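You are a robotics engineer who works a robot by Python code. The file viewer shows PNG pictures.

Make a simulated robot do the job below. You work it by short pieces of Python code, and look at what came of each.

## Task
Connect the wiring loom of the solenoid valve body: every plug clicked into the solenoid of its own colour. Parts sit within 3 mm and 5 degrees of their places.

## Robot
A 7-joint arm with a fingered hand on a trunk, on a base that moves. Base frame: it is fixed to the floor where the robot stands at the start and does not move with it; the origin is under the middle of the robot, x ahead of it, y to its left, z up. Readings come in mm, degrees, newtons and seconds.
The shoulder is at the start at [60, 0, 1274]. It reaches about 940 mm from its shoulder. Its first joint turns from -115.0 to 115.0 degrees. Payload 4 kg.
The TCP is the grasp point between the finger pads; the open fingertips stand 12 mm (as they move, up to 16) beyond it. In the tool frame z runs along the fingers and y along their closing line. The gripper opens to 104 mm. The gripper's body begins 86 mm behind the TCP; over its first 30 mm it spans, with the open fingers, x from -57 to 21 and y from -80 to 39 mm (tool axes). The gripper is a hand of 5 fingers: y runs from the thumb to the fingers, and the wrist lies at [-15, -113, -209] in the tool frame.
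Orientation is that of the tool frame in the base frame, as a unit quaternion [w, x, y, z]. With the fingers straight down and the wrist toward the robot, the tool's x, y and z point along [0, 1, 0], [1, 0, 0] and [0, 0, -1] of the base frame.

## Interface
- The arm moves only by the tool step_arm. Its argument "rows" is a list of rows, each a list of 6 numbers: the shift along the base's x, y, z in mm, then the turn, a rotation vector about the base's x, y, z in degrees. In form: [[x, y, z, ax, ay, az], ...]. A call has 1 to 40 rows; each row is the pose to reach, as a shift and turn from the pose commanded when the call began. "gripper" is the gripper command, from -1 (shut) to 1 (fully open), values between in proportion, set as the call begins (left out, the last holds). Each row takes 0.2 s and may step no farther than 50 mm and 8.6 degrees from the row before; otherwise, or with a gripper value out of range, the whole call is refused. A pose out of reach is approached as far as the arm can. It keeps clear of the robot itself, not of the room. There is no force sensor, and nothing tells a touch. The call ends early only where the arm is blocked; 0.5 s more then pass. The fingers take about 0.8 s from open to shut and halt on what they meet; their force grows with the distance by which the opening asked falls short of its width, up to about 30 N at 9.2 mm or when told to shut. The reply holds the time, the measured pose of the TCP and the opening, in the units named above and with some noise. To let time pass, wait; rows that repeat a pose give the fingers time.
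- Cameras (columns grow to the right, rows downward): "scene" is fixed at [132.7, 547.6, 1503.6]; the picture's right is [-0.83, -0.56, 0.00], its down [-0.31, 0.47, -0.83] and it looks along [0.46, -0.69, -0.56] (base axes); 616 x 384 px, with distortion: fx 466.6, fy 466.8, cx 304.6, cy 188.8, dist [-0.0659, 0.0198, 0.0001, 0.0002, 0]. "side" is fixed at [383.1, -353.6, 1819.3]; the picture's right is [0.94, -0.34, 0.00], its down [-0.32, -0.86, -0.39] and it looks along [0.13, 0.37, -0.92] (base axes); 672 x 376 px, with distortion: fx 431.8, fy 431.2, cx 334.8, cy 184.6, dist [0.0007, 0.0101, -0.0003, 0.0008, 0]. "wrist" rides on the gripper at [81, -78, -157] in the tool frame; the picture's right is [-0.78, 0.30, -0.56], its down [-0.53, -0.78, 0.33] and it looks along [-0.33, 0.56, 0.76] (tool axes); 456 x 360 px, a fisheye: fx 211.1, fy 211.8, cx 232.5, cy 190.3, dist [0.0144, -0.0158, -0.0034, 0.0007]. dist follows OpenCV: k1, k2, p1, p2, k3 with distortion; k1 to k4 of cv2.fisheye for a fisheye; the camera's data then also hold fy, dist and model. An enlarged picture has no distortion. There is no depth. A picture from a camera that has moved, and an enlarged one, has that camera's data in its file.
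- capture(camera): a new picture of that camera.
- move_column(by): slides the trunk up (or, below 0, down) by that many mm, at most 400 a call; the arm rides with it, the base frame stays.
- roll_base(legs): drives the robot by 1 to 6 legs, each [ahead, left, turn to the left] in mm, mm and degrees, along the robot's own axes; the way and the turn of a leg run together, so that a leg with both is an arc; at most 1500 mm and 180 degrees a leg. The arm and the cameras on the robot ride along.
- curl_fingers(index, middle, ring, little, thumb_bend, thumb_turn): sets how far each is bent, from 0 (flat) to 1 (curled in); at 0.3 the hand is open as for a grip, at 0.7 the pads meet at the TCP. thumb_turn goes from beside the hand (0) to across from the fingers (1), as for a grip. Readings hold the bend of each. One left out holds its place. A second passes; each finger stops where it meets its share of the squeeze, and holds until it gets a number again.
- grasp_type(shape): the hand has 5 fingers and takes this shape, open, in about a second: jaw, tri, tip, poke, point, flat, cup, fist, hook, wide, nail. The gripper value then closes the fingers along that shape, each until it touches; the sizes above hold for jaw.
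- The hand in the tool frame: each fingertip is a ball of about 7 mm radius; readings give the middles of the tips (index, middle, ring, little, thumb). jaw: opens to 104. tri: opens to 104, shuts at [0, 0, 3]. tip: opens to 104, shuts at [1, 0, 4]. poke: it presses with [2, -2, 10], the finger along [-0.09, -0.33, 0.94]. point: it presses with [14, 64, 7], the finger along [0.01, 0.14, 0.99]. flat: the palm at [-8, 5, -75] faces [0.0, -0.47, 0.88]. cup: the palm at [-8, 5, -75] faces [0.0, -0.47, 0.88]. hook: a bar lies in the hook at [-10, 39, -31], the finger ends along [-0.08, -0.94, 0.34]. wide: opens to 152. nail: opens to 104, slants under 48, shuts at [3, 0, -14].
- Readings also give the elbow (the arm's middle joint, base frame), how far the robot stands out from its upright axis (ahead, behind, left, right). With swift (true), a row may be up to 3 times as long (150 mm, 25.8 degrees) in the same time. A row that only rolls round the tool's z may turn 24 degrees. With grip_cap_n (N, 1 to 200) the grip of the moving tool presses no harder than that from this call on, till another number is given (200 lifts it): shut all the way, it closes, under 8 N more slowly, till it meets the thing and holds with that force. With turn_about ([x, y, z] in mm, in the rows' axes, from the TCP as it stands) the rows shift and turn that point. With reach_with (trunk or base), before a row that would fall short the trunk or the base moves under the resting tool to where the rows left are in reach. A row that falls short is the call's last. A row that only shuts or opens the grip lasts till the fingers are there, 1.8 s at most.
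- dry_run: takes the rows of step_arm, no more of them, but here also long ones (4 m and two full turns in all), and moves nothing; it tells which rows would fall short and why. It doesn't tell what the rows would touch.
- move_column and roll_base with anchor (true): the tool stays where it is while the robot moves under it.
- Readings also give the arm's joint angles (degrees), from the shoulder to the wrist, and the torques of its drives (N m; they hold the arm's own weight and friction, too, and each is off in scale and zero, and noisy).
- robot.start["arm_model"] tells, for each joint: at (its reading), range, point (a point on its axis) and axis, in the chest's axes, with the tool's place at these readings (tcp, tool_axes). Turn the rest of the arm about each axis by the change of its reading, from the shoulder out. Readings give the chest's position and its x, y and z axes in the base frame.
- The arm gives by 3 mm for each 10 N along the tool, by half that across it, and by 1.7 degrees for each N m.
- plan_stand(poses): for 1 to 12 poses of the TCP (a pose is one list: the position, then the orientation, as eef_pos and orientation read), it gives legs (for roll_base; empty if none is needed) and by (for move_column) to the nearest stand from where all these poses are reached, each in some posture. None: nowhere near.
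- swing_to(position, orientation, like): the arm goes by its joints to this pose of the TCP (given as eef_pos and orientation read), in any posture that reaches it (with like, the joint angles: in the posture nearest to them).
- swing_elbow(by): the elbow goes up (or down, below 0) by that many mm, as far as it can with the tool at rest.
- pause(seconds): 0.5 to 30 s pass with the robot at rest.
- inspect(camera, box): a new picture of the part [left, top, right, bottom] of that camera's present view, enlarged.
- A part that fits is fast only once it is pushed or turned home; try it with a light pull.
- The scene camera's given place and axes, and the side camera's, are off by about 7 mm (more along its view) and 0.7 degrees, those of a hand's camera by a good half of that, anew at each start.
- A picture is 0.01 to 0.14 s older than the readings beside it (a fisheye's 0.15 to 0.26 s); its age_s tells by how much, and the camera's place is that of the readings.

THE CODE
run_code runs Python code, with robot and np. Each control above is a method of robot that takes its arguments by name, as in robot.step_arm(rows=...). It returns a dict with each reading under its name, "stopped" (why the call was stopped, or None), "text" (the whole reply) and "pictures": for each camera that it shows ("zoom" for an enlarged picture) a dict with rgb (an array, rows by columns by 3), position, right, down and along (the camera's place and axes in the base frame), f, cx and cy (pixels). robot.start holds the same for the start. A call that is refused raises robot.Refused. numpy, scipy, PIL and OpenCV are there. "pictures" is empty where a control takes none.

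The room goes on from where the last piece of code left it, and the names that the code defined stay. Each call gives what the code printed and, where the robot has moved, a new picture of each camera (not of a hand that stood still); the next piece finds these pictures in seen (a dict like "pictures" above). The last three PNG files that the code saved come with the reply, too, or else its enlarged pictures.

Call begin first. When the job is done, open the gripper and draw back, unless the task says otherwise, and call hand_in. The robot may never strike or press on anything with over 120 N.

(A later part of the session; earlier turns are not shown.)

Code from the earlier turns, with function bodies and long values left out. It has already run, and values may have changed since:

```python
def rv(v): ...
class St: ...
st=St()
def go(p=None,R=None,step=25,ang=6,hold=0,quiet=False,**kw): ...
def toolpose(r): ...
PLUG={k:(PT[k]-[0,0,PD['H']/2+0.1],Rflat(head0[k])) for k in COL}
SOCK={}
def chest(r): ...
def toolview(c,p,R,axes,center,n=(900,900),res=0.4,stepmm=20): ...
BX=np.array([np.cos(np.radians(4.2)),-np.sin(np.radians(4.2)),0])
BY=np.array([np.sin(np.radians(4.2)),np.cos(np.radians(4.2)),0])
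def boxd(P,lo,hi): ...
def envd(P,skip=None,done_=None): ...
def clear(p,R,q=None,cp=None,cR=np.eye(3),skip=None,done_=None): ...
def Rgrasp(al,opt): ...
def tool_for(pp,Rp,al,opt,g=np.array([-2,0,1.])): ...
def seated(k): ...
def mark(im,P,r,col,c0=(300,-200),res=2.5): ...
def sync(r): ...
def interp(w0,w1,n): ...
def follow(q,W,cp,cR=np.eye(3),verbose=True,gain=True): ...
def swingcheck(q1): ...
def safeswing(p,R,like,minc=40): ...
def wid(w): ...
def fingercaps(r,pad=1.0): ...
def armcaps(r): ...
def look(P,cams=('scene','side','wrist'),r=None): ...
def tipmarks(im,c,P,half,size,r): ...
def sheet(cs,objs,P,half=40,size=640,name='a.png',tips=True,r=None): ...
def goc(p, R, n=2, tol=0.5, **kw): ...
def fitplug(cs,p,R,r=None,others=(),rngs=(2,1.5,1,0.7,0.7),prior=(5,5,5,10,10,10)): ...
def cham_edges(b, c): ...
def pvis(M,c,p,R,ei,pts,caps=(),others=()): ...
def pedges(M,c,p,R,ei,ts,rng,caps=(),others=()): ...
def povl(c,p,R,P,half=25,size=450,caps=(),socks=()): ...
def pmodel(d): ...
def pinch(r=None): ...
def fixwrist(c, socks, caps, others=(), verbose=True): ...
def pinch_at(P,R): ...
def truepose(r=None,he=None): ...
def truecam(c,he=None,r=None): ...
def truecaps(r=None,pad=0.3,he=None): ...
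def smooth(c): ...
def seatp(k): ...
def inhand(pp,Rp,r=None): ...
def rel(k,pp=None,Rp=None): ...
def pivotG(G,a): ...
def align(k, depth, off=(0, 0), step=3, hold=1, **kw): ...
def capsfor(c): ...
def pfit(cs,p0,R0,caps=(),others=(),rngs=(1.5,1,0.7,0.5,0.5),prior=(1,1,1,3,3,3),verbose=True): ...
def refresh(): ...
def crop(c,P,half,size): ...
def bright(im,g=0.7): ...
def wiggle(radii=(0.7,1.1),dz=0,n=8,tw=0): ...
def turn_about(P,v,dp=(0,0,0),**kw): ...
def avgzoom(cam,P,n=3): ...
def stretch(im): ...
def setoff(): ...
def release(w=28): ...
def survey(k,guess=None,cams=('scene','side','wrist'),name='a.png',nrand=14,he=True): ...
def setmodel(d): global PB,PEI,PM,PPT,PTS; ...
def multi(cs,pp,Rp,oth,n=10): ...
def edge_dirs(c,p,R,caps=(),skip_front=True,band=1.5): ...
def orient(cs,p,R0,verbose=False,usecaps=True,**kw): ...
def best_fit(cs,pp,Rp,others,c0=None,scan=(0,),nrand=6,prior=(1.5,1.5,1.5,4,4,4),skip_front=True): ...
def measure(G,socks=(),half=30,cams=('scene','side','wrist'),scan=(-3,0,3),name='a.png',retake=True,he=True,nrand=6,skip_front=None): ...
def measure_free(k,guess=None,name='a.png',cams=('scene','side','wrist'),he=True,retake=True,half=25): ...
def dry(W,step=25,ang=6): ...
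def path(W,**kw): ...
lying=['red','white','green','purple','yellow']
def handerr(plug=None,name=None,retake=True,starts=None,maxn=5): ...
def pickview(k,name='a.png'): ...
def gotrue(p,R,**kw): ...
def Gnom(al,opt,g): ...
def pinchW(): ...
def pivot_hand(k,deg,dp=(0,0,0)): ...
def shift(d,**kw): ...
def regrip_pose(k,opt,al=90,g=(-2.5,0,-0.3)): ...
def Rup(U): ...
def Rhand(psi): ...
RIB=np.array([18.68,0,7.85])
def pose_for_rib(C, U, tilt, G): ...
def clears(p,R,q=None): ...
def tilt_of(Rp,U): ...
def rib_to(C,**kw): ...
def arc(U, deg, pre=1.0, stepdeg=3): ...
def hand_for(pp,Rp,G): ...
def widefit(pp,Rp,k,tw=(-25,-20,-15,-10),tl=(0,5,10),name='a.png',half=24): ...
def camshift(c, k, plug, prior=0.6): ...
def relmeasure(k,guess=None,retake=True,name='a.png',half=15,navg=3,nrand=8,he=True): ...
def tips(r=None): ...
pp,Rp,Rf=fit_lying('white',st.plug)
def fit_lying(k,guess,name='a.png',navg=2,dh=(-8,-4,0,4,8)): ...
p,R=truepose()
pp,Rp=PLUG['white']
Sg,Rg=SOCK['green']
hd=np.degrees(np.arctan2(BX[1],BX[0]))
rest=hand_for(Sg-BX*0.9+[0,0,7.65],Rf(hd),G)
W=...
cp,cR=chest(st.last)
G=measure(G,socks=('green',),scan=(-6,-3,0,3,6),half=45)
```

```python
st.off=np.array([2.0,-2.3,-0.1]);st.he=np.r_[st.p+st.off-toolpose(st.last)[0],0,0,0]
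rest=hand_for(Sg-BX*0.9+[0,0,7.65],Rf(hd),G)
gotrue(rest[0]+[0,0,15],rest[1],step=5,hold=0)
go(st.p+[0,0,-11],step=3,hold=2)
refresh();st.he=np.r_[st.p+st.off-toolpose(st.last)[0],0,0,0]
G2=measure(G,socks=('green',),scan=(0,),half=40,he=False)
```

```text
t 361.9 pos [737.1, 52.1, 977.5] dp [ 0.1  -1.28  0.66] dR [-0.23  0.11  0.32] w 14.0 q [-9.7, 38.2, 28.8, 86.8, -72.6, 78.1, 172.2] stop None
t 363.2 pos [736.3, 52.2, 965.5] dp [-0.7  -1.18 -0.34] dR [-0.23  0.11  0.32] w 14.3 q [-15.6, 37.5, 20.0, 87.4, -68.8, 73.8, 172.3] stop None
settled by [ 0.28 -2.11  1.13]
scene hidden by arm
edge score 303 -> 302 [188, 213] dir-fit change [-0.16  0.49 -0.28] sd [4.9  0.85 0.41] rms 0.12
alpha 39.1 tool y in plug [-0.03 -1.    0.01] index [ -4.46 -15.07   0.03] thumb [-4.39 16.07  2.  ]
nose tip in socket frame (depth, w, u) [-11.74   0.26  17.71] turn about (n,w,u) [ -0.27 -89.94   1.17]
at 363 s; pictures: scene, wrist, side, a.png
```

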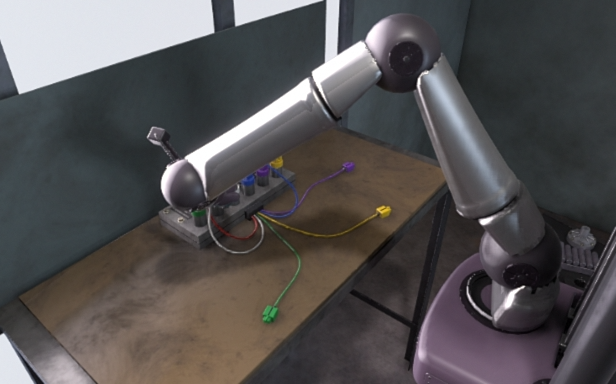

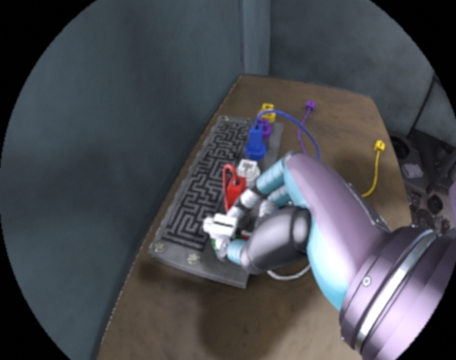

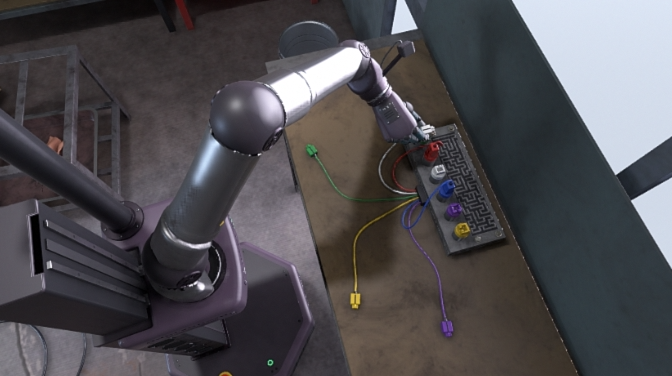

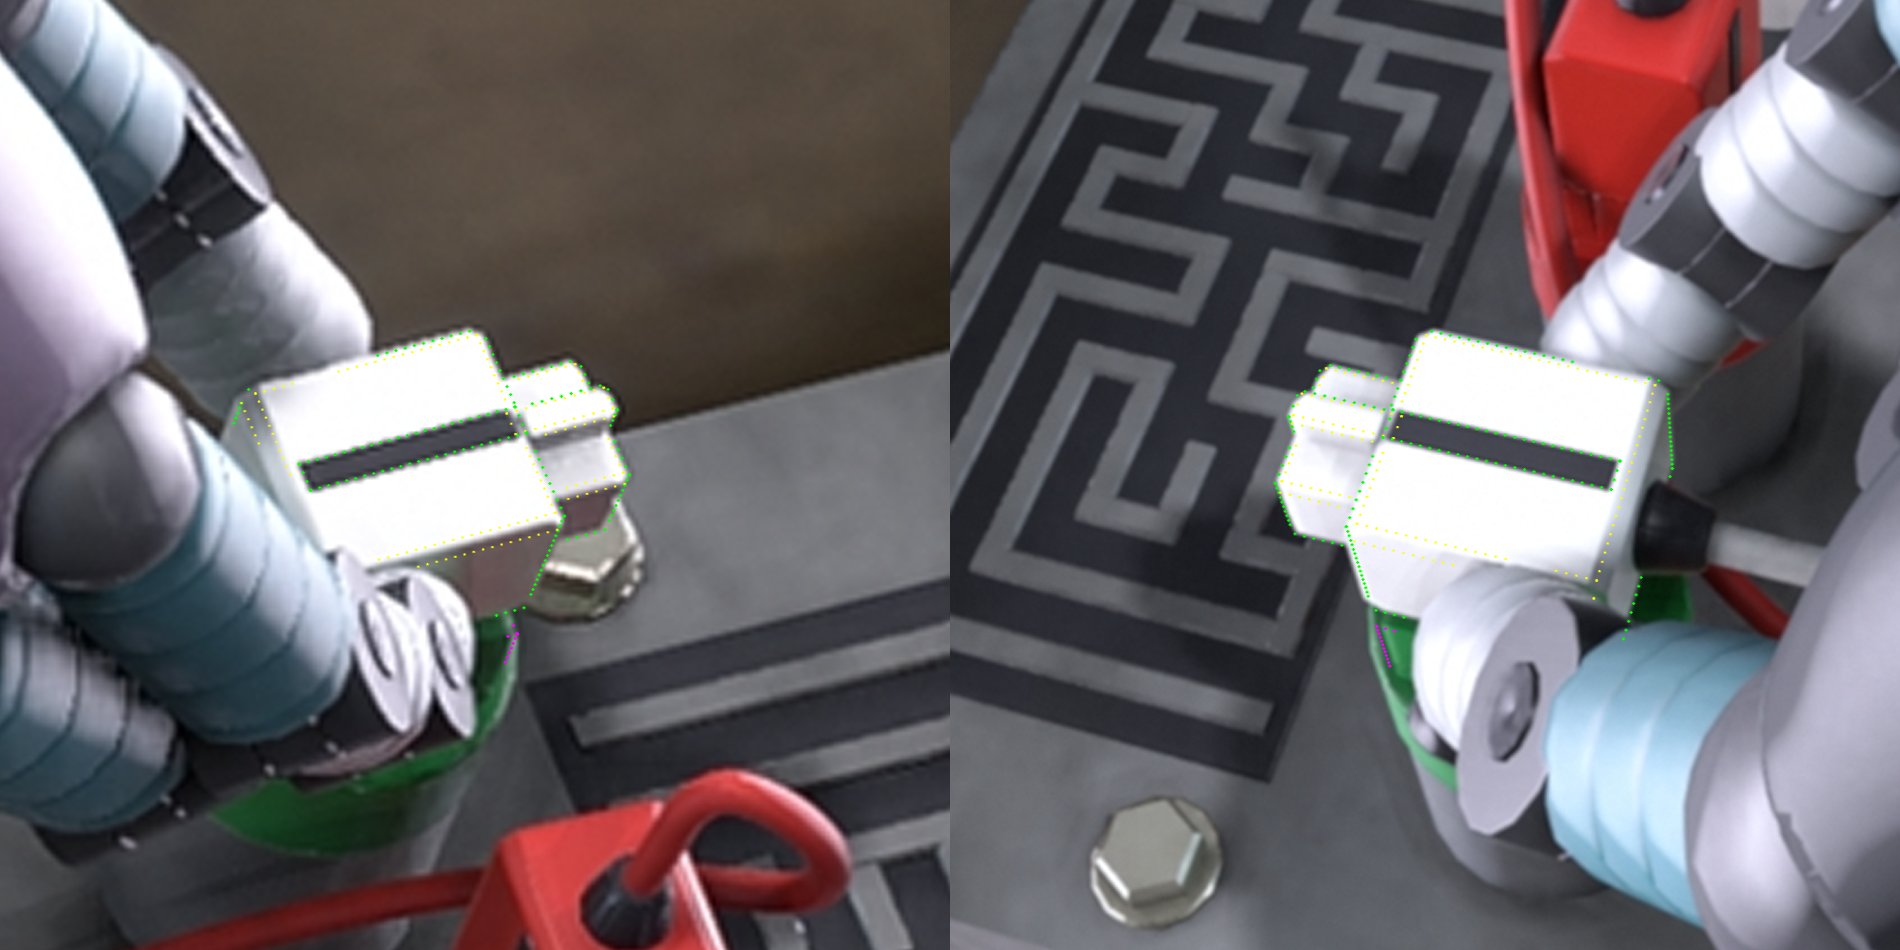

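```python
G=G2
go(st.p+[0,0,-4.4],step=1.5,hold=1);tips()
for cap in (5,2.5): go(gripper=-1,grip_cap_n=cap,hold=3,quiet=True);tips()
go(st.p+[0,0,-3.6],step=0.9,hold=3);tips()
go(gripper=-1,grip_cap_n=1.5,hold=3,quiet=True);tips()
go(st.p+[0,0,0.8],hold=1,quiet=True)
go(gripper=-1,grip_cap_n=9,hold=4,quiet=True);tips()
go(st.p+[0,0,9],step=3,hold=2);tips()
refresh();st.he=np.r_[st.p+st.off-toolpose(st.last)[0],0,0,0]
G=measure(Gnom(39,'B',(-4.4,0,-0.7)),socks=('green',),scan=(-4,0,4),half=40,he=False)
```

```text
t 364.5 pos [736.3, 51.2, 961.4] dp [-0.7  -2.18 -0.04] dR [-0.19  0.11  0.21] w 14.4 q [-17.8, 37.6, 16.6, 87.6, -67.5, 72.1, 172.4] stop None
364.5 [736.3, 51.2, 961.4] idx [0.3, 14.8, 4.8] th [1.1, -16.3, 2.4] w 14.4 bend [0.64, 0.99, 1.0, 1.0, 0.64, 1.0]
365.3 [736.1, 51.3, 961.4] idx [1.1, 13.5, 4.1] th [1.1, -16.3, 2.4] w 13.1 bend [0.63, 0.97, 0.99, 1.0, 0.64, 1.0]
366.5 [736.2, 51.2, 961.6] idx [0.5, 13.9, 4.6] th [1.1, -16.3, 2.4] w 12.2 bend [0.63, 0.97, 0.98, 1.0, 0.64, 1.0]
t 368.2 pos [736.2, 51.0, 958.2] dp [-0.8  -2.38  0.36] dR [-0.12  0.    0.36] w 13.4 q [-19.1, 37.7, 14.8, 87.7, -66.9, 71.3, 172.5] stop None
368.2 [736.2, 51.0, 958.2] idx [0.8, 14.1, 5.6] th [1.1, -16.3, 2.4] w 13.4 bend [0.63, 0.97, 0.98, 0.99, 0.64, 1.0]
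369.1 [737.6, 50.3, 958.7] idx [0.3, 13.6, 4.1] th [1.1, -16.3, 2.4] w 14.6 bend [0.63, 0.96, 0.97, 0.98, 0.64, 1.0]
370.7 [736.3, 51.6, 959.0] idx [0.3, 13.6, 4.1] th [1.1, -16.3, 2.4] w 14.8 bend [0.64, 0.98, 0.99, 1.0, 0.64, 1.0]
t 371.9 pos [736.0, 51.0, 967.4] dp [-1.   -2.38 -0.24] dR [-0.18  0.26  0.21] w 14.8 q [-19.0, 36.7, 14.9, 87.5, -66.2, 71.8, 171.4] stop None
371.9 [736.0, 51.0, 967.4] idx [0.3, 13.6, 4.1] th [1.1, -16.3, 2.4] w 14.8 bend [0.64, 0.98, 0.99, 1.0, 0.64, 1.0]
settled by [ 0.12 -1.13  0.17]
scene hidden by arm
edge score 302 -> 301 [207, 195] dir-fit change [-0.35  0.37  0.02] sd [4.3  0.74 0.36] rms 0.24
alpha 39.2 tool y in plug [-0.03 -1.    0.01] index [ -4.58 -13.61  -1.64] thumb [-4.22 16.32 -0.27]
nose tip in socket frame (depth, w, u) [-15.71  -0.1   17.49] turn about (n,w,u) [  0.08 -89.79   1.15]
at 372 s; pictures: scene, wrist, side, a.png
```

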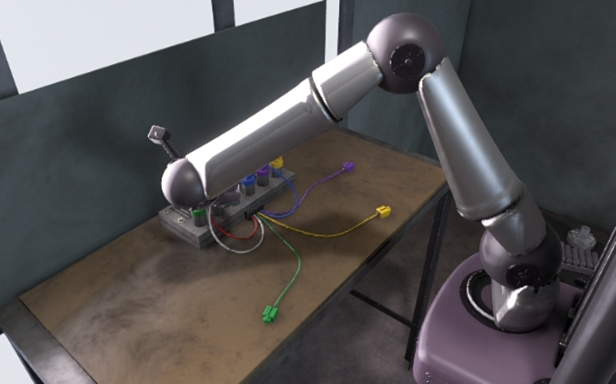

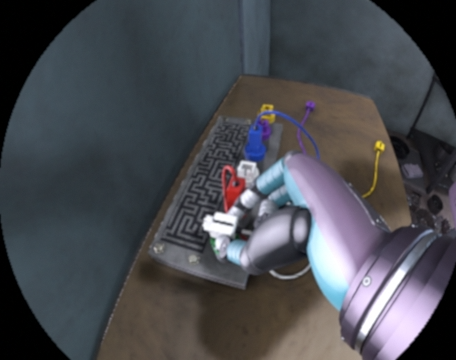

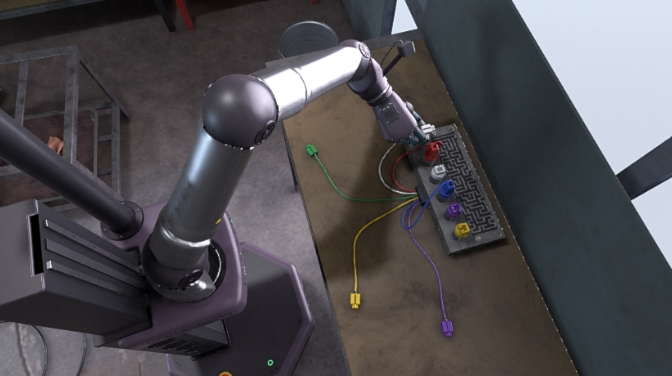

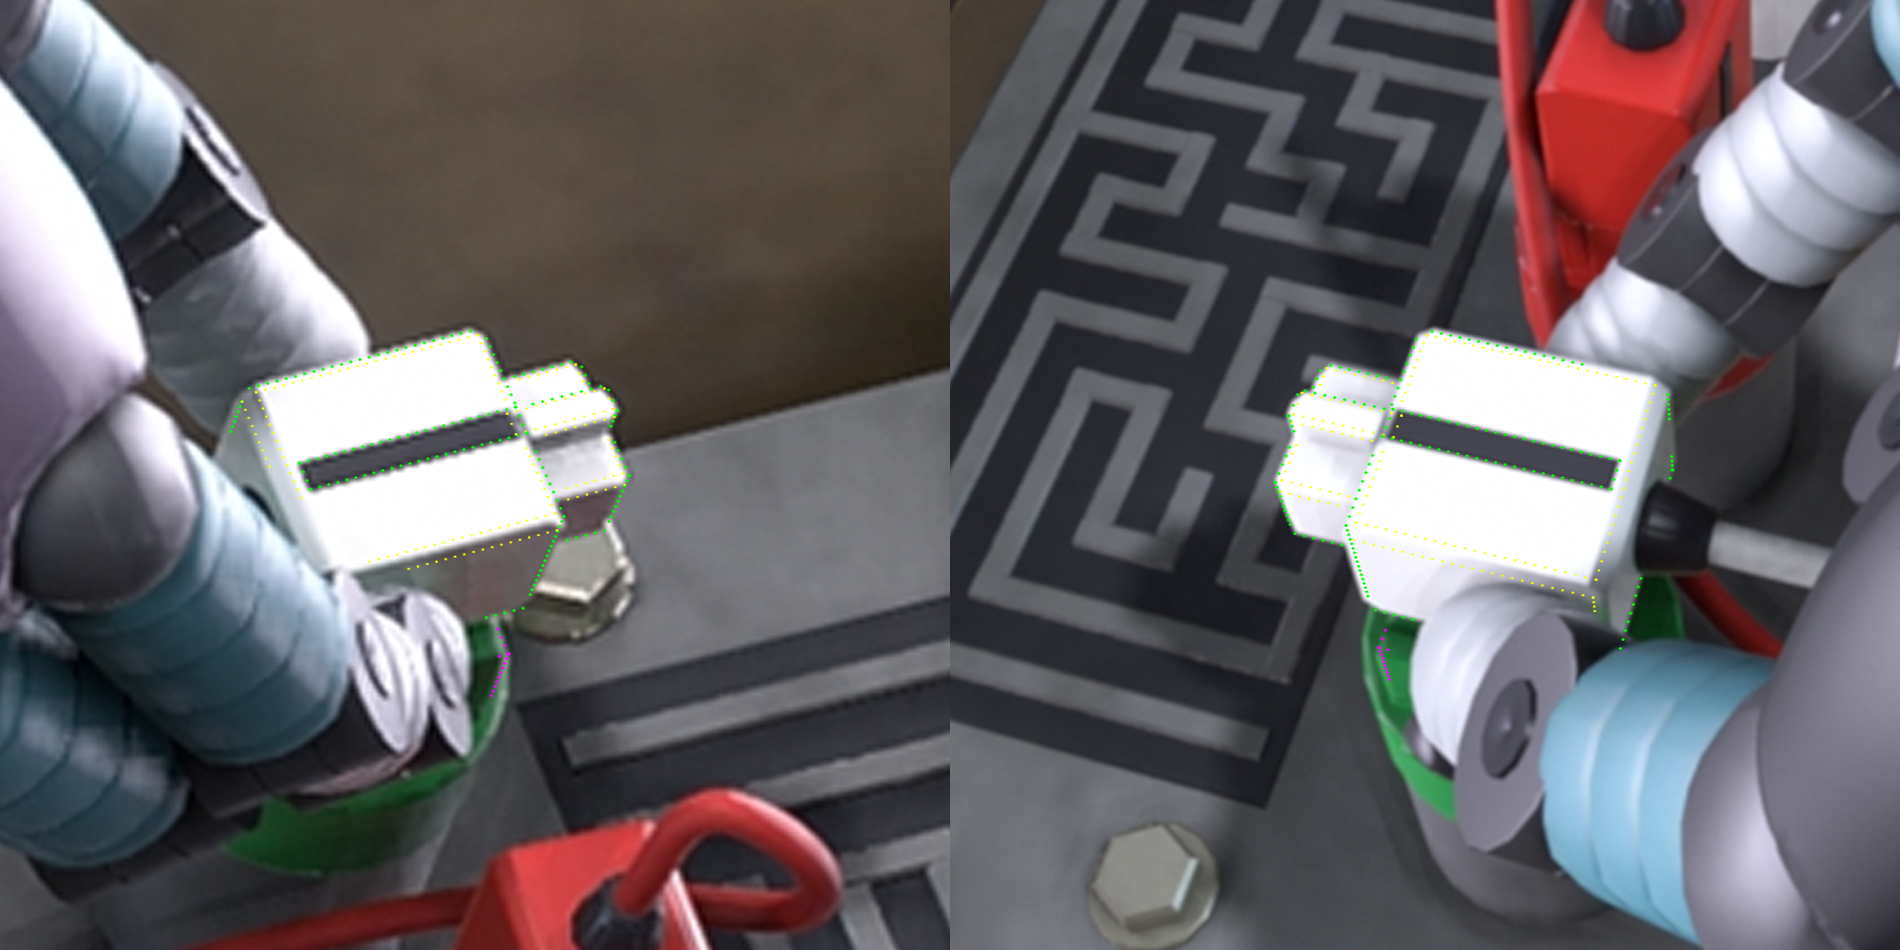

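```python
Cw=Sg-BX*7.52+BY*3+[0,0,-5.0]
pv=pose_for_rib(Cw,BX,46,G);print(pv[1][:,2],clears(*pv))
pt,Rt=truepose()
W=[(st.p+[-12,3,18],st.R),(pv[0]-st.off-BX*18+[0,0,28],pv[1]),(pv[0]-st.off-BX*8+[0,0,5],pv[1])]
cp,cR=chest(st.last);follow(st.last['joint angles'],[(st.p,st.R)]+W,cp,cR)
path(W,step=8,ang=4);go(hold=1,quiet=True)
st.he=np.r_[st.p+st.off-toolpose(st.last)[0],0,0,0]
G=measure(G,socks=('green',),scan=(-6,-3,0,3),half=35)
print('tilt',tilt_of(st.plug[1],BX),'rib',(st.plug[0]+st.plug[1]@RIB-Sg)@np.c_[BX,BY,[0,0,1]])
```

```text
[-0.09 -0.02 -1.  ] {'table': (100, 0), 'body': (59, 0), 'grom': (100, 5), 'board': (46, 26), 'green': (22, 5), 'red': (13, 6), 'white': (58, 5), 'blue': (91, 7), 'purple': (141, 7), 'yellow': (187, 7)}
[725.  56. 986.] [-21.  34.  14.  88. -64.  73. 170.] clear (16.5, 'red', 5) margin 1 maxstep 1
[697.  60. 987.] [-18.  46.  12.  57. -39. 103. 122.] clear (27.5, 'red', 5) margin 1 maxstep 5
[707.  59. 964.] [-19.  49.  11.  56. -38. 101. 122.] clear (23.9, 'red', 6) margin 1 maxstep 5
t 373.0 pos [724.7, 54.3, 985.2] dp [-0.3  -2.08 -0.44] dR [-0.22  0.26  0.32] w 14.8 q [-19.5, 34.0, 15.3, 88.7, -65.0, 73.1, 170.4] stop None
t 375.9 pos [695.9, 57.8, 986.5] dp [-1.12 -1.97 -0.23] dR [0.03 0.23 0.32] w 14.8 q [-14.6, 46.9, 19.9, 57.7, -43.3, 104.2, 124.2] stop None
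t 377.1 pos [706.5, 56.8, 963.1] dp [-0.5  -2.23 -0.63] dR [-0.08  0.35  0.33] w 14.8 q [-14.7, 49.6, 19.1, 56.7, -43.6, 102.5, 124.5] stop None
settled by [ 2.34 -0.98  0.07]
hand err [-0.45  0.37  0.3   0.02  0.01 -0.06] sd [0.21 0.31 0.47] score 365 of [('greenS', 135), ('whiteS', 135), ('redP', 56), ('purpleS', 130), ('blueP', 70)] true-cmd [ 1.69 -2.64 -0.27]
edge score 224 -> 220 [67, 216] dir-fit change [-0.27 -0.1  -0.16] sd [0.6  1.17 0.42] rms 0.25
alpha 38.0 tool y in plug [-0.04 -1.   -0.03] index [ -4.82 -13.52  -2.51] thumb [-5.09 15.97 -0.81]
nose tip in socket frame (depth, w, u) [  5.48   3.05 -20.72] turn about (n,w,u) [ -3.12 -47.07  -0.47]
tilt 47.06354812162209 rib [-15.48   3.43   0.35]
at 378 s; pictures: scene, wrist, side, a.png
```

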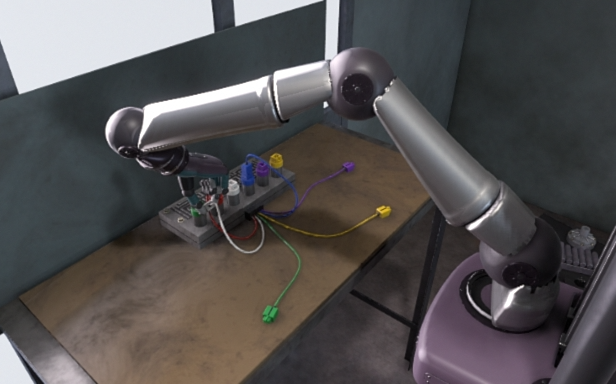

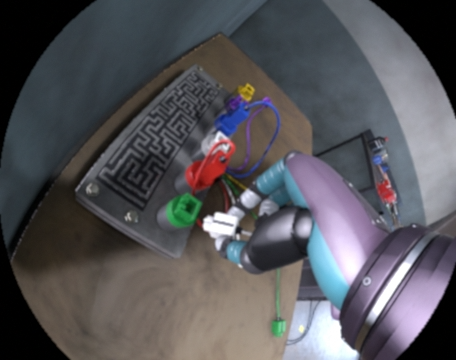

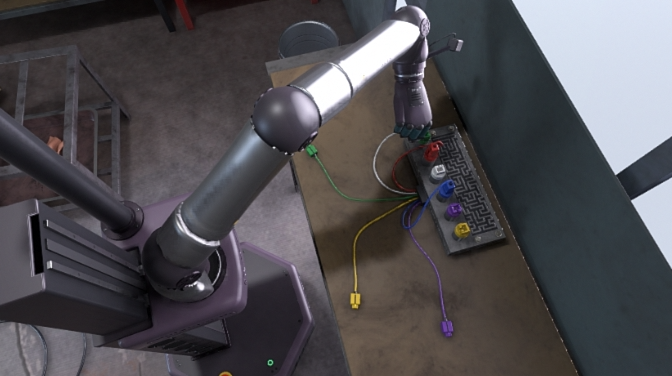

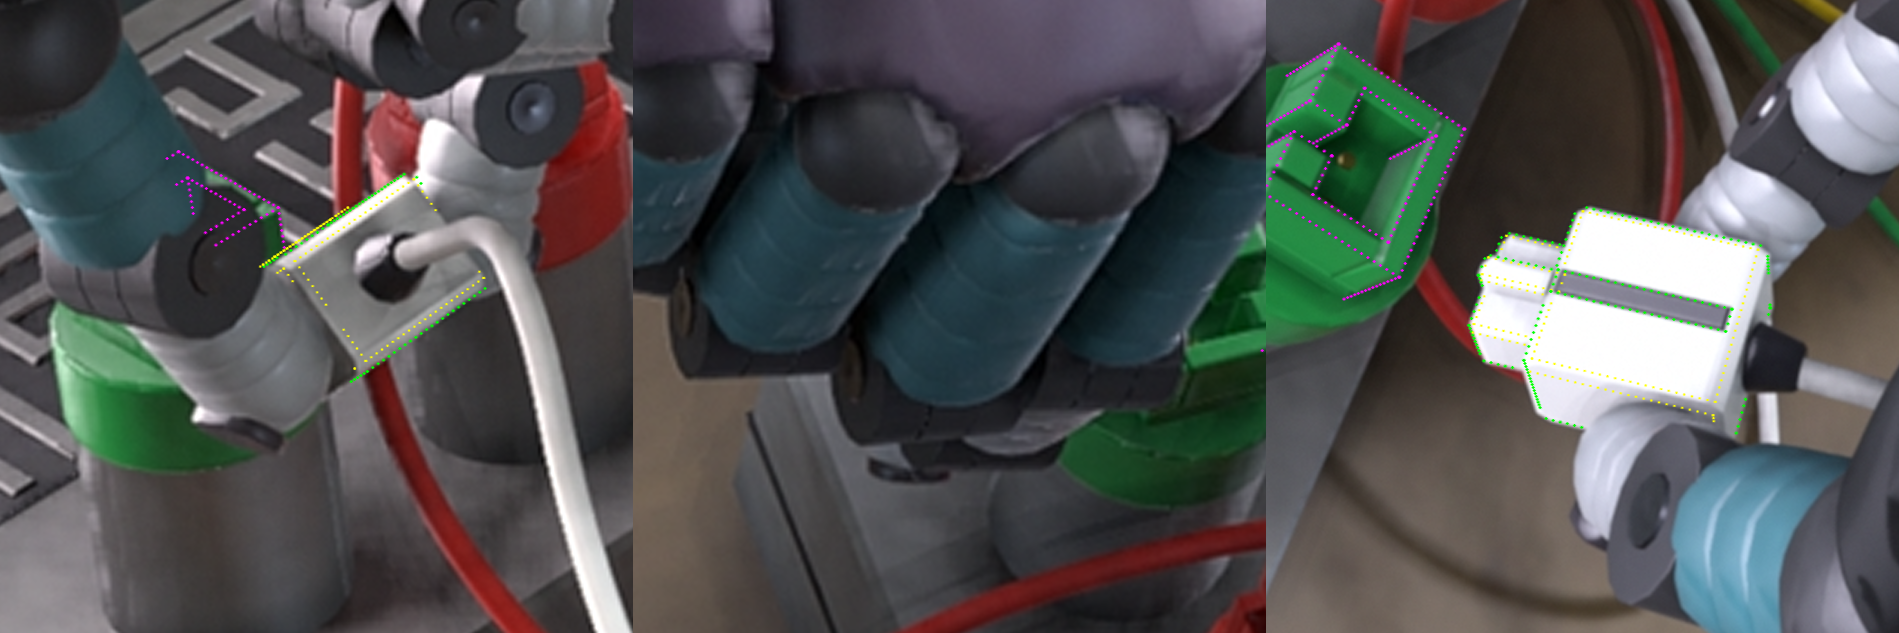

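```python
setoff()
Cw=Sg-BX*7.52+BY*3+[0,0,-3.2]
rib_to(Cw-BX*4,step=3,hold=1)
shift(BX*3.7,step=1.5,hold=1)
arc(BX,24,pre=1.3)
G=measure(pivotG(G,24),socks=('green',),scan=(-6,-3,0,3,6),half=30)
print('tilt',tilt_of(st.plug[1],BX),'rib',(st.plug[0]+st.plug[1]@RIB-Sg)@np.c_[BX,BY,[0,0,1]]);tips()
```

```text
offset true - commanded [ 1.69 -2.64 -0.27]
rib move [ 3.91 -0.72 -3.55]
t 378.4 pos [710.9, 56.3, 959.9] dp [-0.01 -2.01 -0.29] dR [-0.08  0.35  0.33] w 13.9 q [-14.8, 50.5, 18.9, 55.7, -43.7, 102.4, 124.2] stop None
t 379.4 pos [714.1, 56.8, 960.6] dp [-0.5  -1.24  0.41] dR [-0.08  0.35  0.33] w 14.1 q [-14.8, 51.1, 18.7, 54.6, -43.9, 102.7, 123.6] stop None
t 381.7 pos [721.8, 55.8, 968.0] dp [-0.33 -1.69 -1.75] dR [-0.08  0.46  0.21] w 14.6 q [-14.3, 52.1, 20.3, 51.4, -45.5, 104.7, 122.3] stop None
arc shift [ 7.53 -0.55  9.56]
settled by [ 1.   -2.26  1.58]
hand err [ 0.55  1.88 -0.56 -0.03 -0.01 -0.14] sd [0.23 0.28 0.45] score 409 of [('greenS', 136), ('whiteS', 141), ('redP', 66), ('purpleS', 137), ('blueP', 75)] true-cmd [ 1.22 -2.07 -0.73]
edge score 196 -> 185 [113, 163] dir-fit change [ 2.45  1.7  -1.15] sd [0.58 1.39 0.84] rms 0.82
alpha 61.8 tool y in plug [-0.03 -1.    0.01] index [ -3.77 -13.82  -1.58] thumb [-3.33 15.38 -0.02]
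nose tip in socket frame (depth, w, u) [  5.4    3.02 -14.07] turn about (n,w,u) [ -0.01 -23.22   0.04]
tilt 23.222641027875262 rib [-6.91  3.01 -2.2 ]
381.7 [722.8032303194152, 53.540947208852344, 969.5772952605288] idx [0.3, 13.6, 4.1] th [1.6, -15.6, 2.9] w 14.6 bend [0.64, 0.98, 1.0, 1.0, 0.64, 1.0]
at 382 s; pictures: scene, wrist, side, a.png
```

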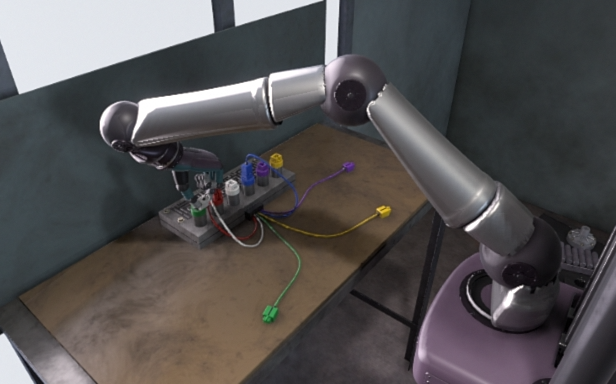

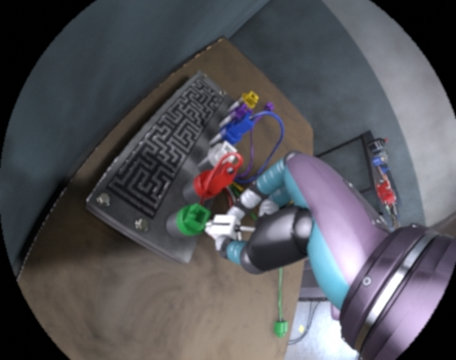

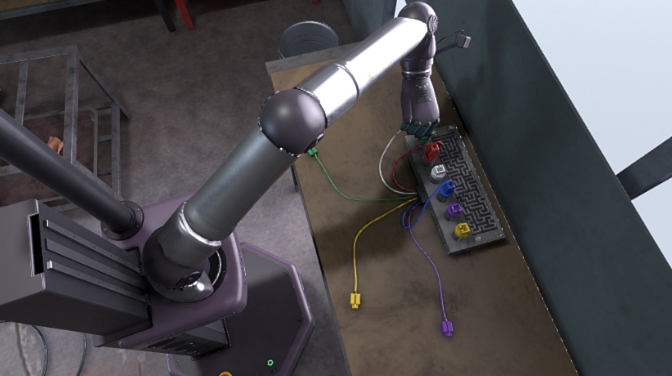

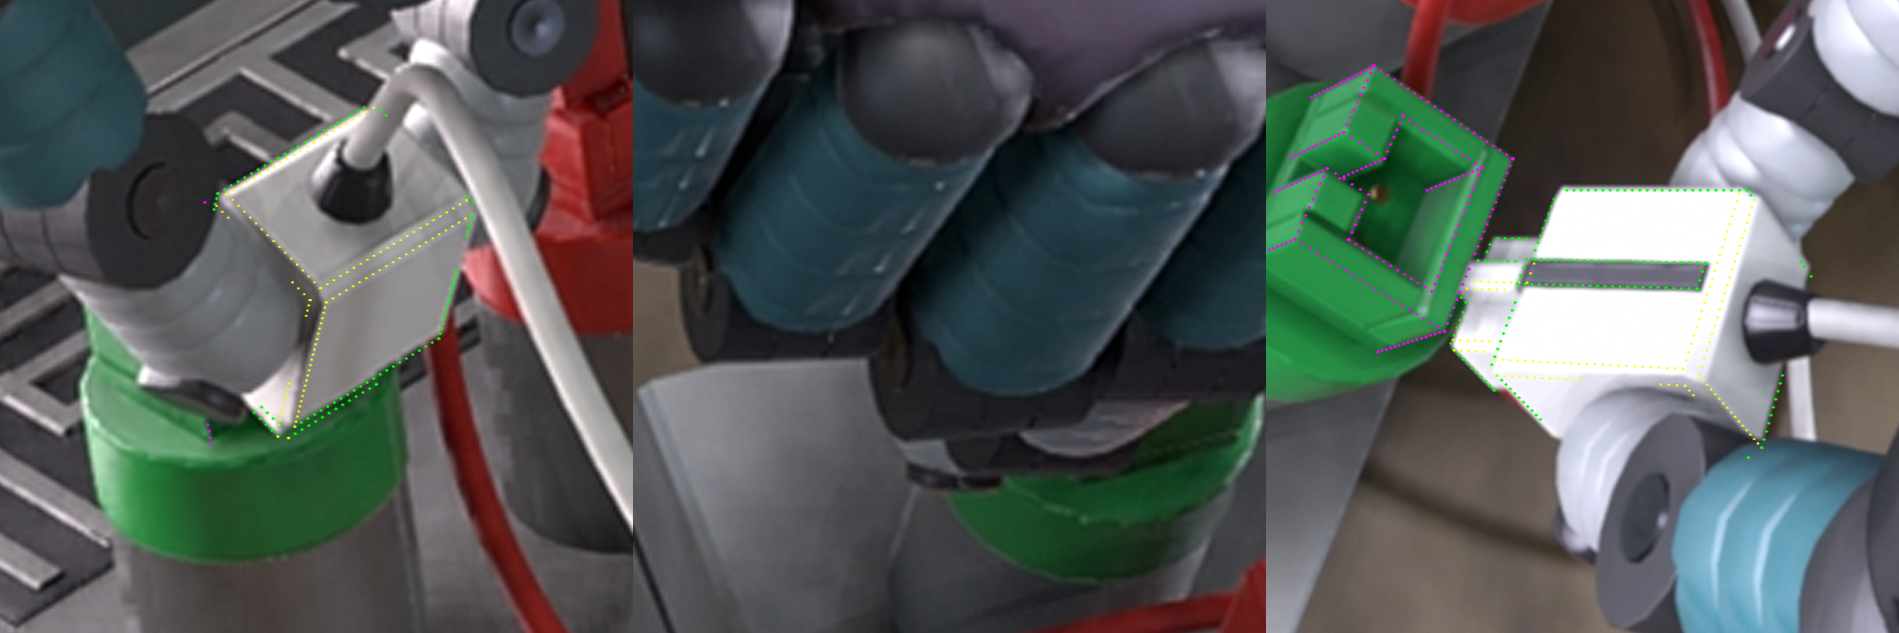

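```python
shift(np.array([0,0,-2.0]),step=1,hold=0)
arc(BX,22,pre=0.5)
pivot_hand('green',8.5,BX*0.5)
G=measure(pivotG(G,31),socks=('green',),scan=(-6,-3,0,3,6),half=30,name='b.png')
print('tilt',tilt_of(st.plug[1],BX),'rib',(st.plug[0]+st.plug[1]@RIB-Sg)@np.c_[BX,BY,[0,0,1]]);tips()
go(gripper=-1,grip_cap_n=11,hold=3,quiet=True)
shift(-BX*5,step=2)
shift(np.array([0,0,25.])-BX*6,step=8,hold=1)
G=measure(pivotG(G,-6),socks=('green',),scan=(-6,-3,0,3,6),half=30);tips()
```

```text
t 382.5 pos [721.0, 56.3, 967.1] dp [-1.13 -1.19 -0.65] dR [-0.08  0.35  0.33] w 14.6 q [-14.3, 52.2, 20.3, 51.4, -45.5, 104.6, 122.5] stop None
t 384.6 pos [729.0, 54.3, 973.4] dp [-1.17 -2.6  -0.16] dR [-0.08  0.46  0.21] w 14.7 q [-14.7, 53.4, 19.8, 48.3, -45.9, 105.8, 120.8] stop None
arc shift [ 8.04 -0.59  5.81]
t 385.7 pos [729.1, 54.5, 973.4] dp [-1.05 -2.4  -0.02] dR [0.15 0.47 0.45] w 14.7 q [-14.7, 48.2, 19.2, 57.8, -46.9, 97.5, 129.1] stop None
settled by [1.09 0.24 1.01]
hand err [ 1.31  0.23 -1.44  0.02  0.03 -0.14] sd [0.2  0.27 0.49] score 362 of [('greenS', 125), ('whiteS', 124), ('redP', 59), ('purpleS', 148), ('blueP', 64)] true-cmd [ 1.36 -1.93 -0.45]
edge score 156 -> 155 [89, 0, 132] dir-fit change [ 0.13  0.16 -0.42] sd [0.48 0.71 0.56] rms 0.99
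alpha 94.1 tool y in plug [-0.01 -1.   -0.01] index [ -2.74 -14.34  -1.36] thumb [-3.59 14.86  0.27]
nose tip in socket frame (depth, w, u) [  3.06   3.44 -14.72] turn about (n,w,u) [-0.21  0.86 -0.59]
tilt -0.8627830876027556 rib [-6.88  3.46 -3.06]
385.7 [730.1921926190453, 54.74165968220372, 974.4140483200646] idx [0.3, 13.6, 4.1] th [1.6, -15.6, 2.9] w 14.7 bend [0.64, 0.98, 1.0, 1.0, 0.64, 1.0]
t 387.6 pos [725.9, 55.7, 973.7] dp [ 0.74 -1.57  0.28] dR [0.26 0.35 0.23] w 14.6 q [-14.7, 47.3, 19.2, 59.3, -46.6, 97.1, 129.7] stop None
t 388.9 pos [718.1, 55.2, 999.2] dp [-1.08 -2.5   0.78] dR [0.15 0.35 0.22] w 13.8 q [-15.0, 45.0, 19.1, 59.0, -46.0, 99.2, 128.3] stop None
settled by [ 1.16  0.64 -0.42]
hand err [ 2.28  0.05 -1.79  0.04  0.03 -0.05] sd [0.19 0.24 0.54] score 357 of [('greenS', 132), ('whiteS', 126), ('redP', 61), ('purpleS', 150), ('blueP', 65)] true-cmd [ 2.36 -1.81 -1.43]
edge score 151 -> 120 [82, 0, 108] dir-fit change [ 5.73  1.58 -1.14] sd [0.71 0.68 0.53] rms 1.07
alpha 85.4 tool y in plug [-0.04 -1.    0.03] index [ -3.8  -13.3   -0.82] thumb [-2.78 16.43  0.09]
nose tip in socket frame (depth, w, u) [-20.6    3.   -21.24] turn about (n,w,u) [ 2.26 -7.98  0.71]
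388.9 [719.2564213002087, 55.84369120827142, 998.784676508559] idx [0.3, 13.6, 4.1] th [2.2, -16.1, 3.9] w 13.8 bend [0.64, 1.0, 1.0, 1.0, 0.64, 1.0]
at 389 s; pictures: scene, wrist, side, b.png, a.png
```

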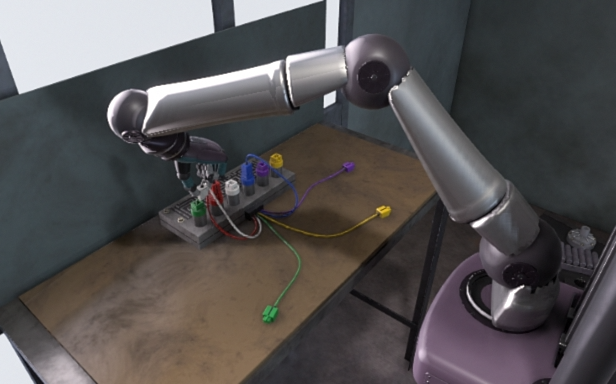

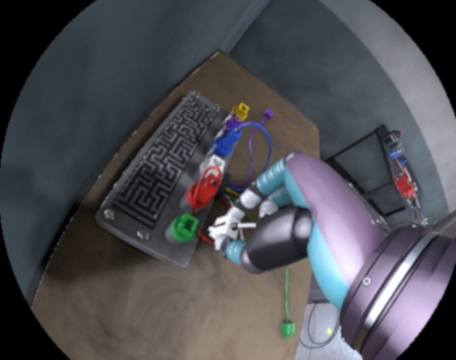

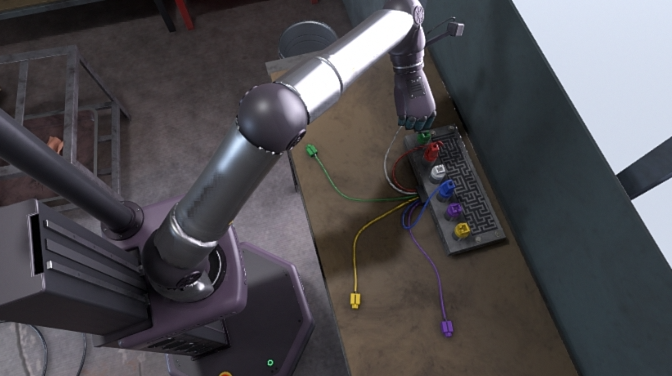

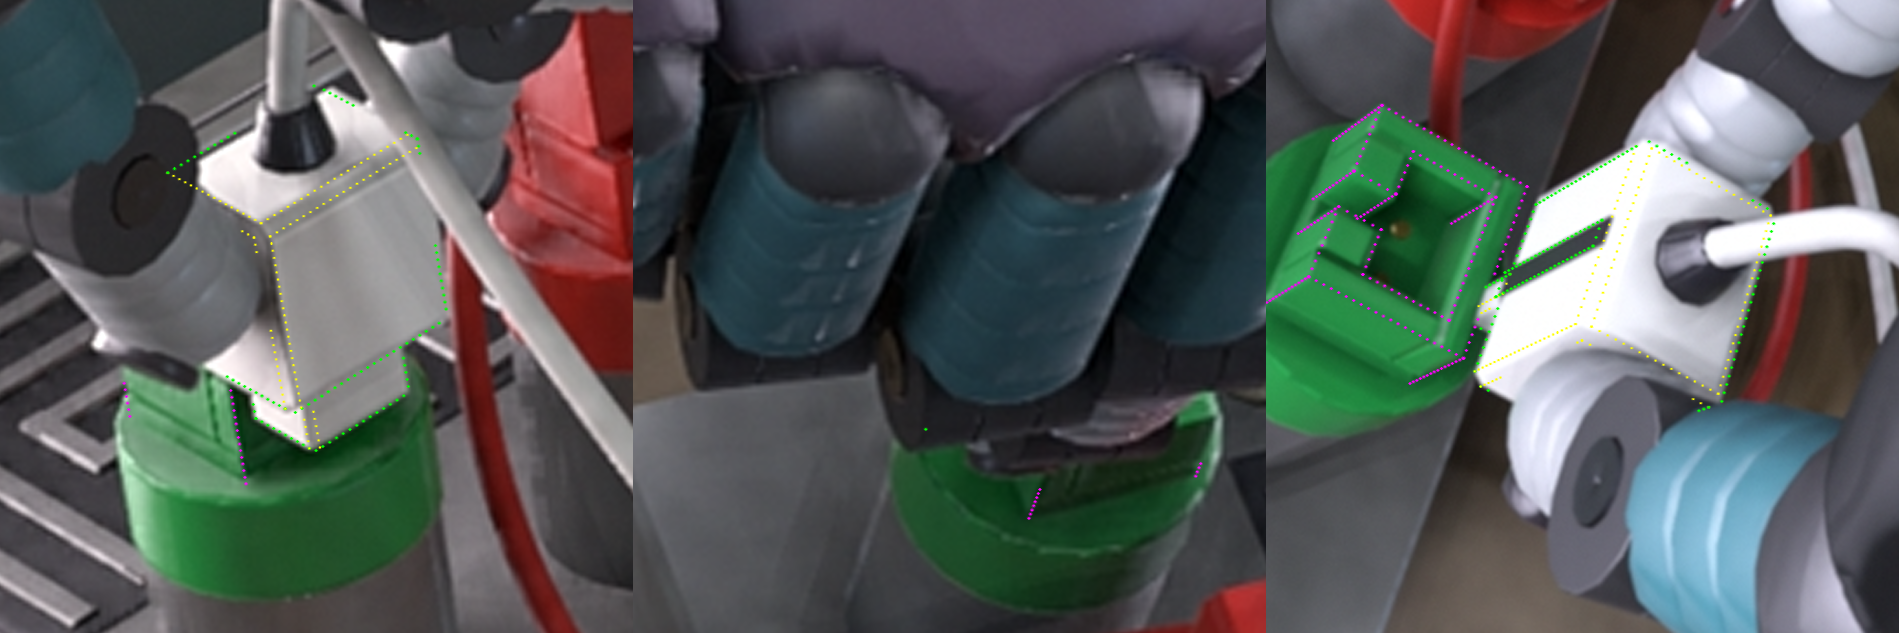

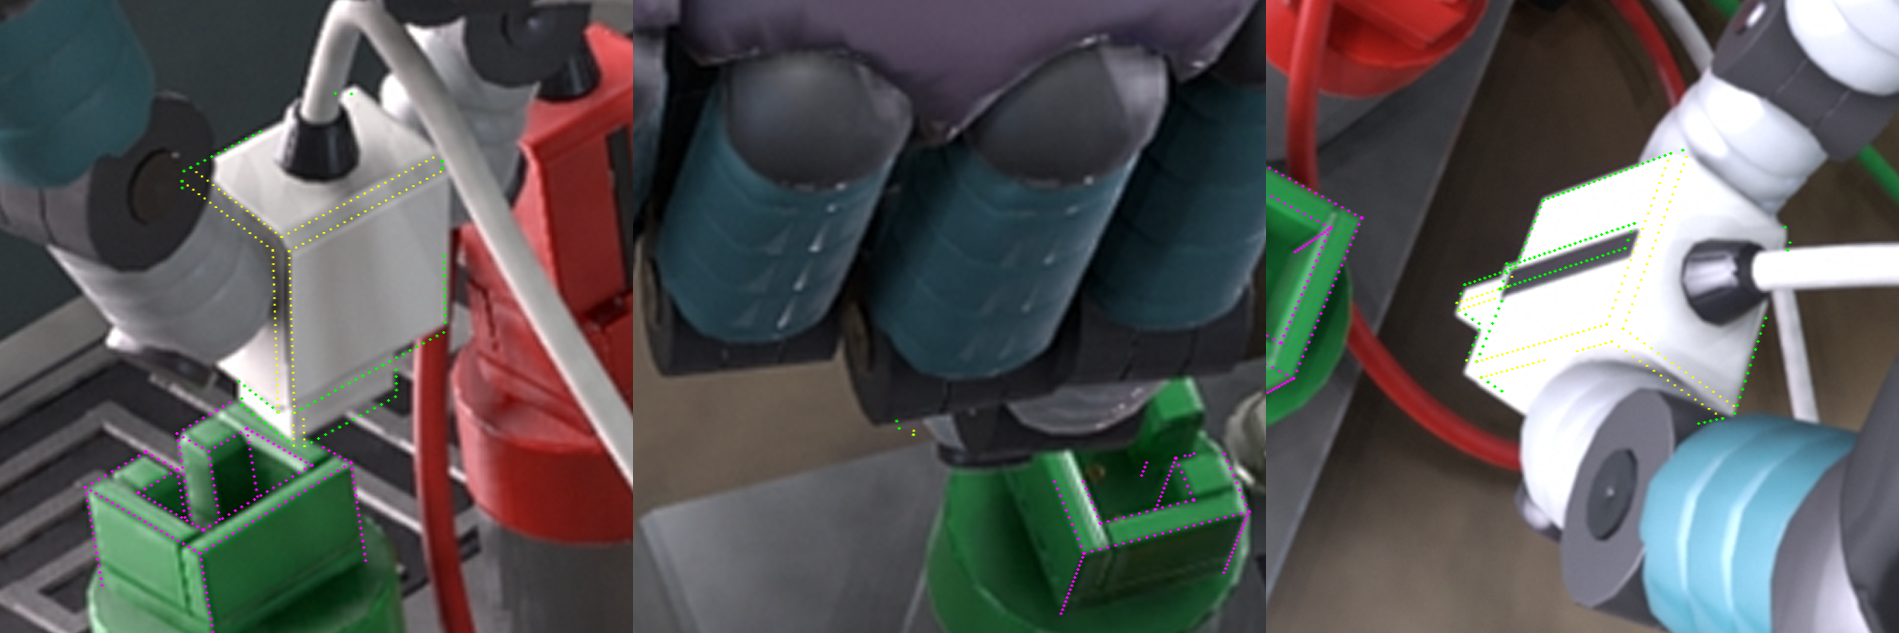

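```python
G=Gnom(85.5,'B',(-3.3,0,-0.4))
k='white';S,Rs=SOCK[k]
st.off=np.array([1.4,-2.9,0.2])
tgt=hand_for(S+[0,0,18.8+10],Rs,G)
W=[(np.array([690,45,1020.]),st.R),(np.array([690,-15,1020.]),Rhand(-60)),(tgt[0]-st.off-BX*22+[0,0,22],tgt[1]),(tgt[0]-st.off+[0,0,8],tgt[1]),(tgt[0]-st.off,tgt[1])]
cp,cR=chest(st.last);follow(st.last['joint angles'],[(st.p,st.R)]+W,cp,cR)
path(W,step=12,ang=5);go(hold=1,quiet=True);tips()
st.he=np.r_[st.p+st.off-toolpose(st.last)[0],0,0,0]
G=measure(G,socks=(k,),scan=(-4,0,4),half=28)
```

```text
[ 690.   45. 1020.] [-15.  38.  16.  67. -43.  98. 129.] clear (45.7, 'red', 5) margin 17 maxstep 3
[ 690.  -15. 1020.] [ -8.  24.  13.  86. -45.  69.  96.] clear (61.0, 'red', 5) margin 17 maxstep 4
[ 718.  -40. 1009.] [ 10.  20.  18.  95. -29.  33.  28.] clear (47.4, 'red', 5) margin 17 maxstep 7
[740. -41. 995.] [  8.  24.  15.  92. -30.  32.  28.] clear (41.4, 'red', 5) margin 17 maxstep 7
[740. -41. 987.] [  6.  25.  14.  92. -29.  30.  28.] clear (36.4, 'red', 5) margin 17 maxstep 7
t 390.5 pos [689.4, 44.4, 1018.4] dp [-0.6 -0.6 -1.6] dR [0.14 0.35 0.34] w 13.8 q [-13.6, 38.5, 19.3, 66.4, -44.4, 98.4, 128.9] stop None
t 392.7 pos [689.0, -16.9, 1020.2] dp [-1.  -1.9  0.2] dR [-0.03  0.11  0.13] w 13.9 q [0.3, 25.8, 24.4, 86.0, -50.1, 72.0, 98.6] stop None
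t 395.8 pos [716.9, -43.0, 1008.9] dp [-0.87 -3.13  0.31] dR [0.12 0.   0.21] w 13.9 q [25.2, 23.0, 38.1, 94.7, -41.8, 36.3, 36.3] stop None
t 396.9 pos [738.7, -43.3, 994.2] dp [-1.01 -1.81 -0.39] dR [0.21 0.08 0.12] w 13.9 q [22.5, 27.2, 35.9, 91.3, -44.4, 36.3, 37.5] stop None
t 397.8 pos [738.6, -44.4, 987.8] dp [-1.11 -2.91  1.21] dR [0.21 0.08 0.12] w 13.9 q [23.0, 27.8, 36.5, 92.0, -46.3, 35.5, 39.2] stop None
398.3 [738.5, -44.3, 987.6] idx [0.3, 13.6, 4.1] th [2.3, -16.1, 2.8] w 13.9 bend [0.64, 1.0, 1.0, 1.0, 0.64, 1.0]
settled by [-0.39 -0.15 -0.08]
hand err [ 1.36 -0.81 -0.    0.03  0.02 -0.03] sd [0.19 0.12 0.39] score 232 of [('greenS', 147), ('redP', 85), ('whiteS', 77)] true-cmd [-0.24 -3.77  0.93]
edge score 259 -> 235 [162, 49, 137] dir-fit change [ 3.26 -2.53  2.51] sd [0.62 0.95 0.98] rms 0.65
alpha 83.0 tool y in plug [-0.05 -1.    0.05] index [ -4.11 -13.4   -0.82] thumb [-3.78 16.38 -0.05]
nose tip in socket frame (depth, w, u) [-10.64   1.72   0.17] turn about (n,w,u) [ 2.45 -2.67  2.91]
at 398 s; pictures: scene, wrist, side, a.png
```

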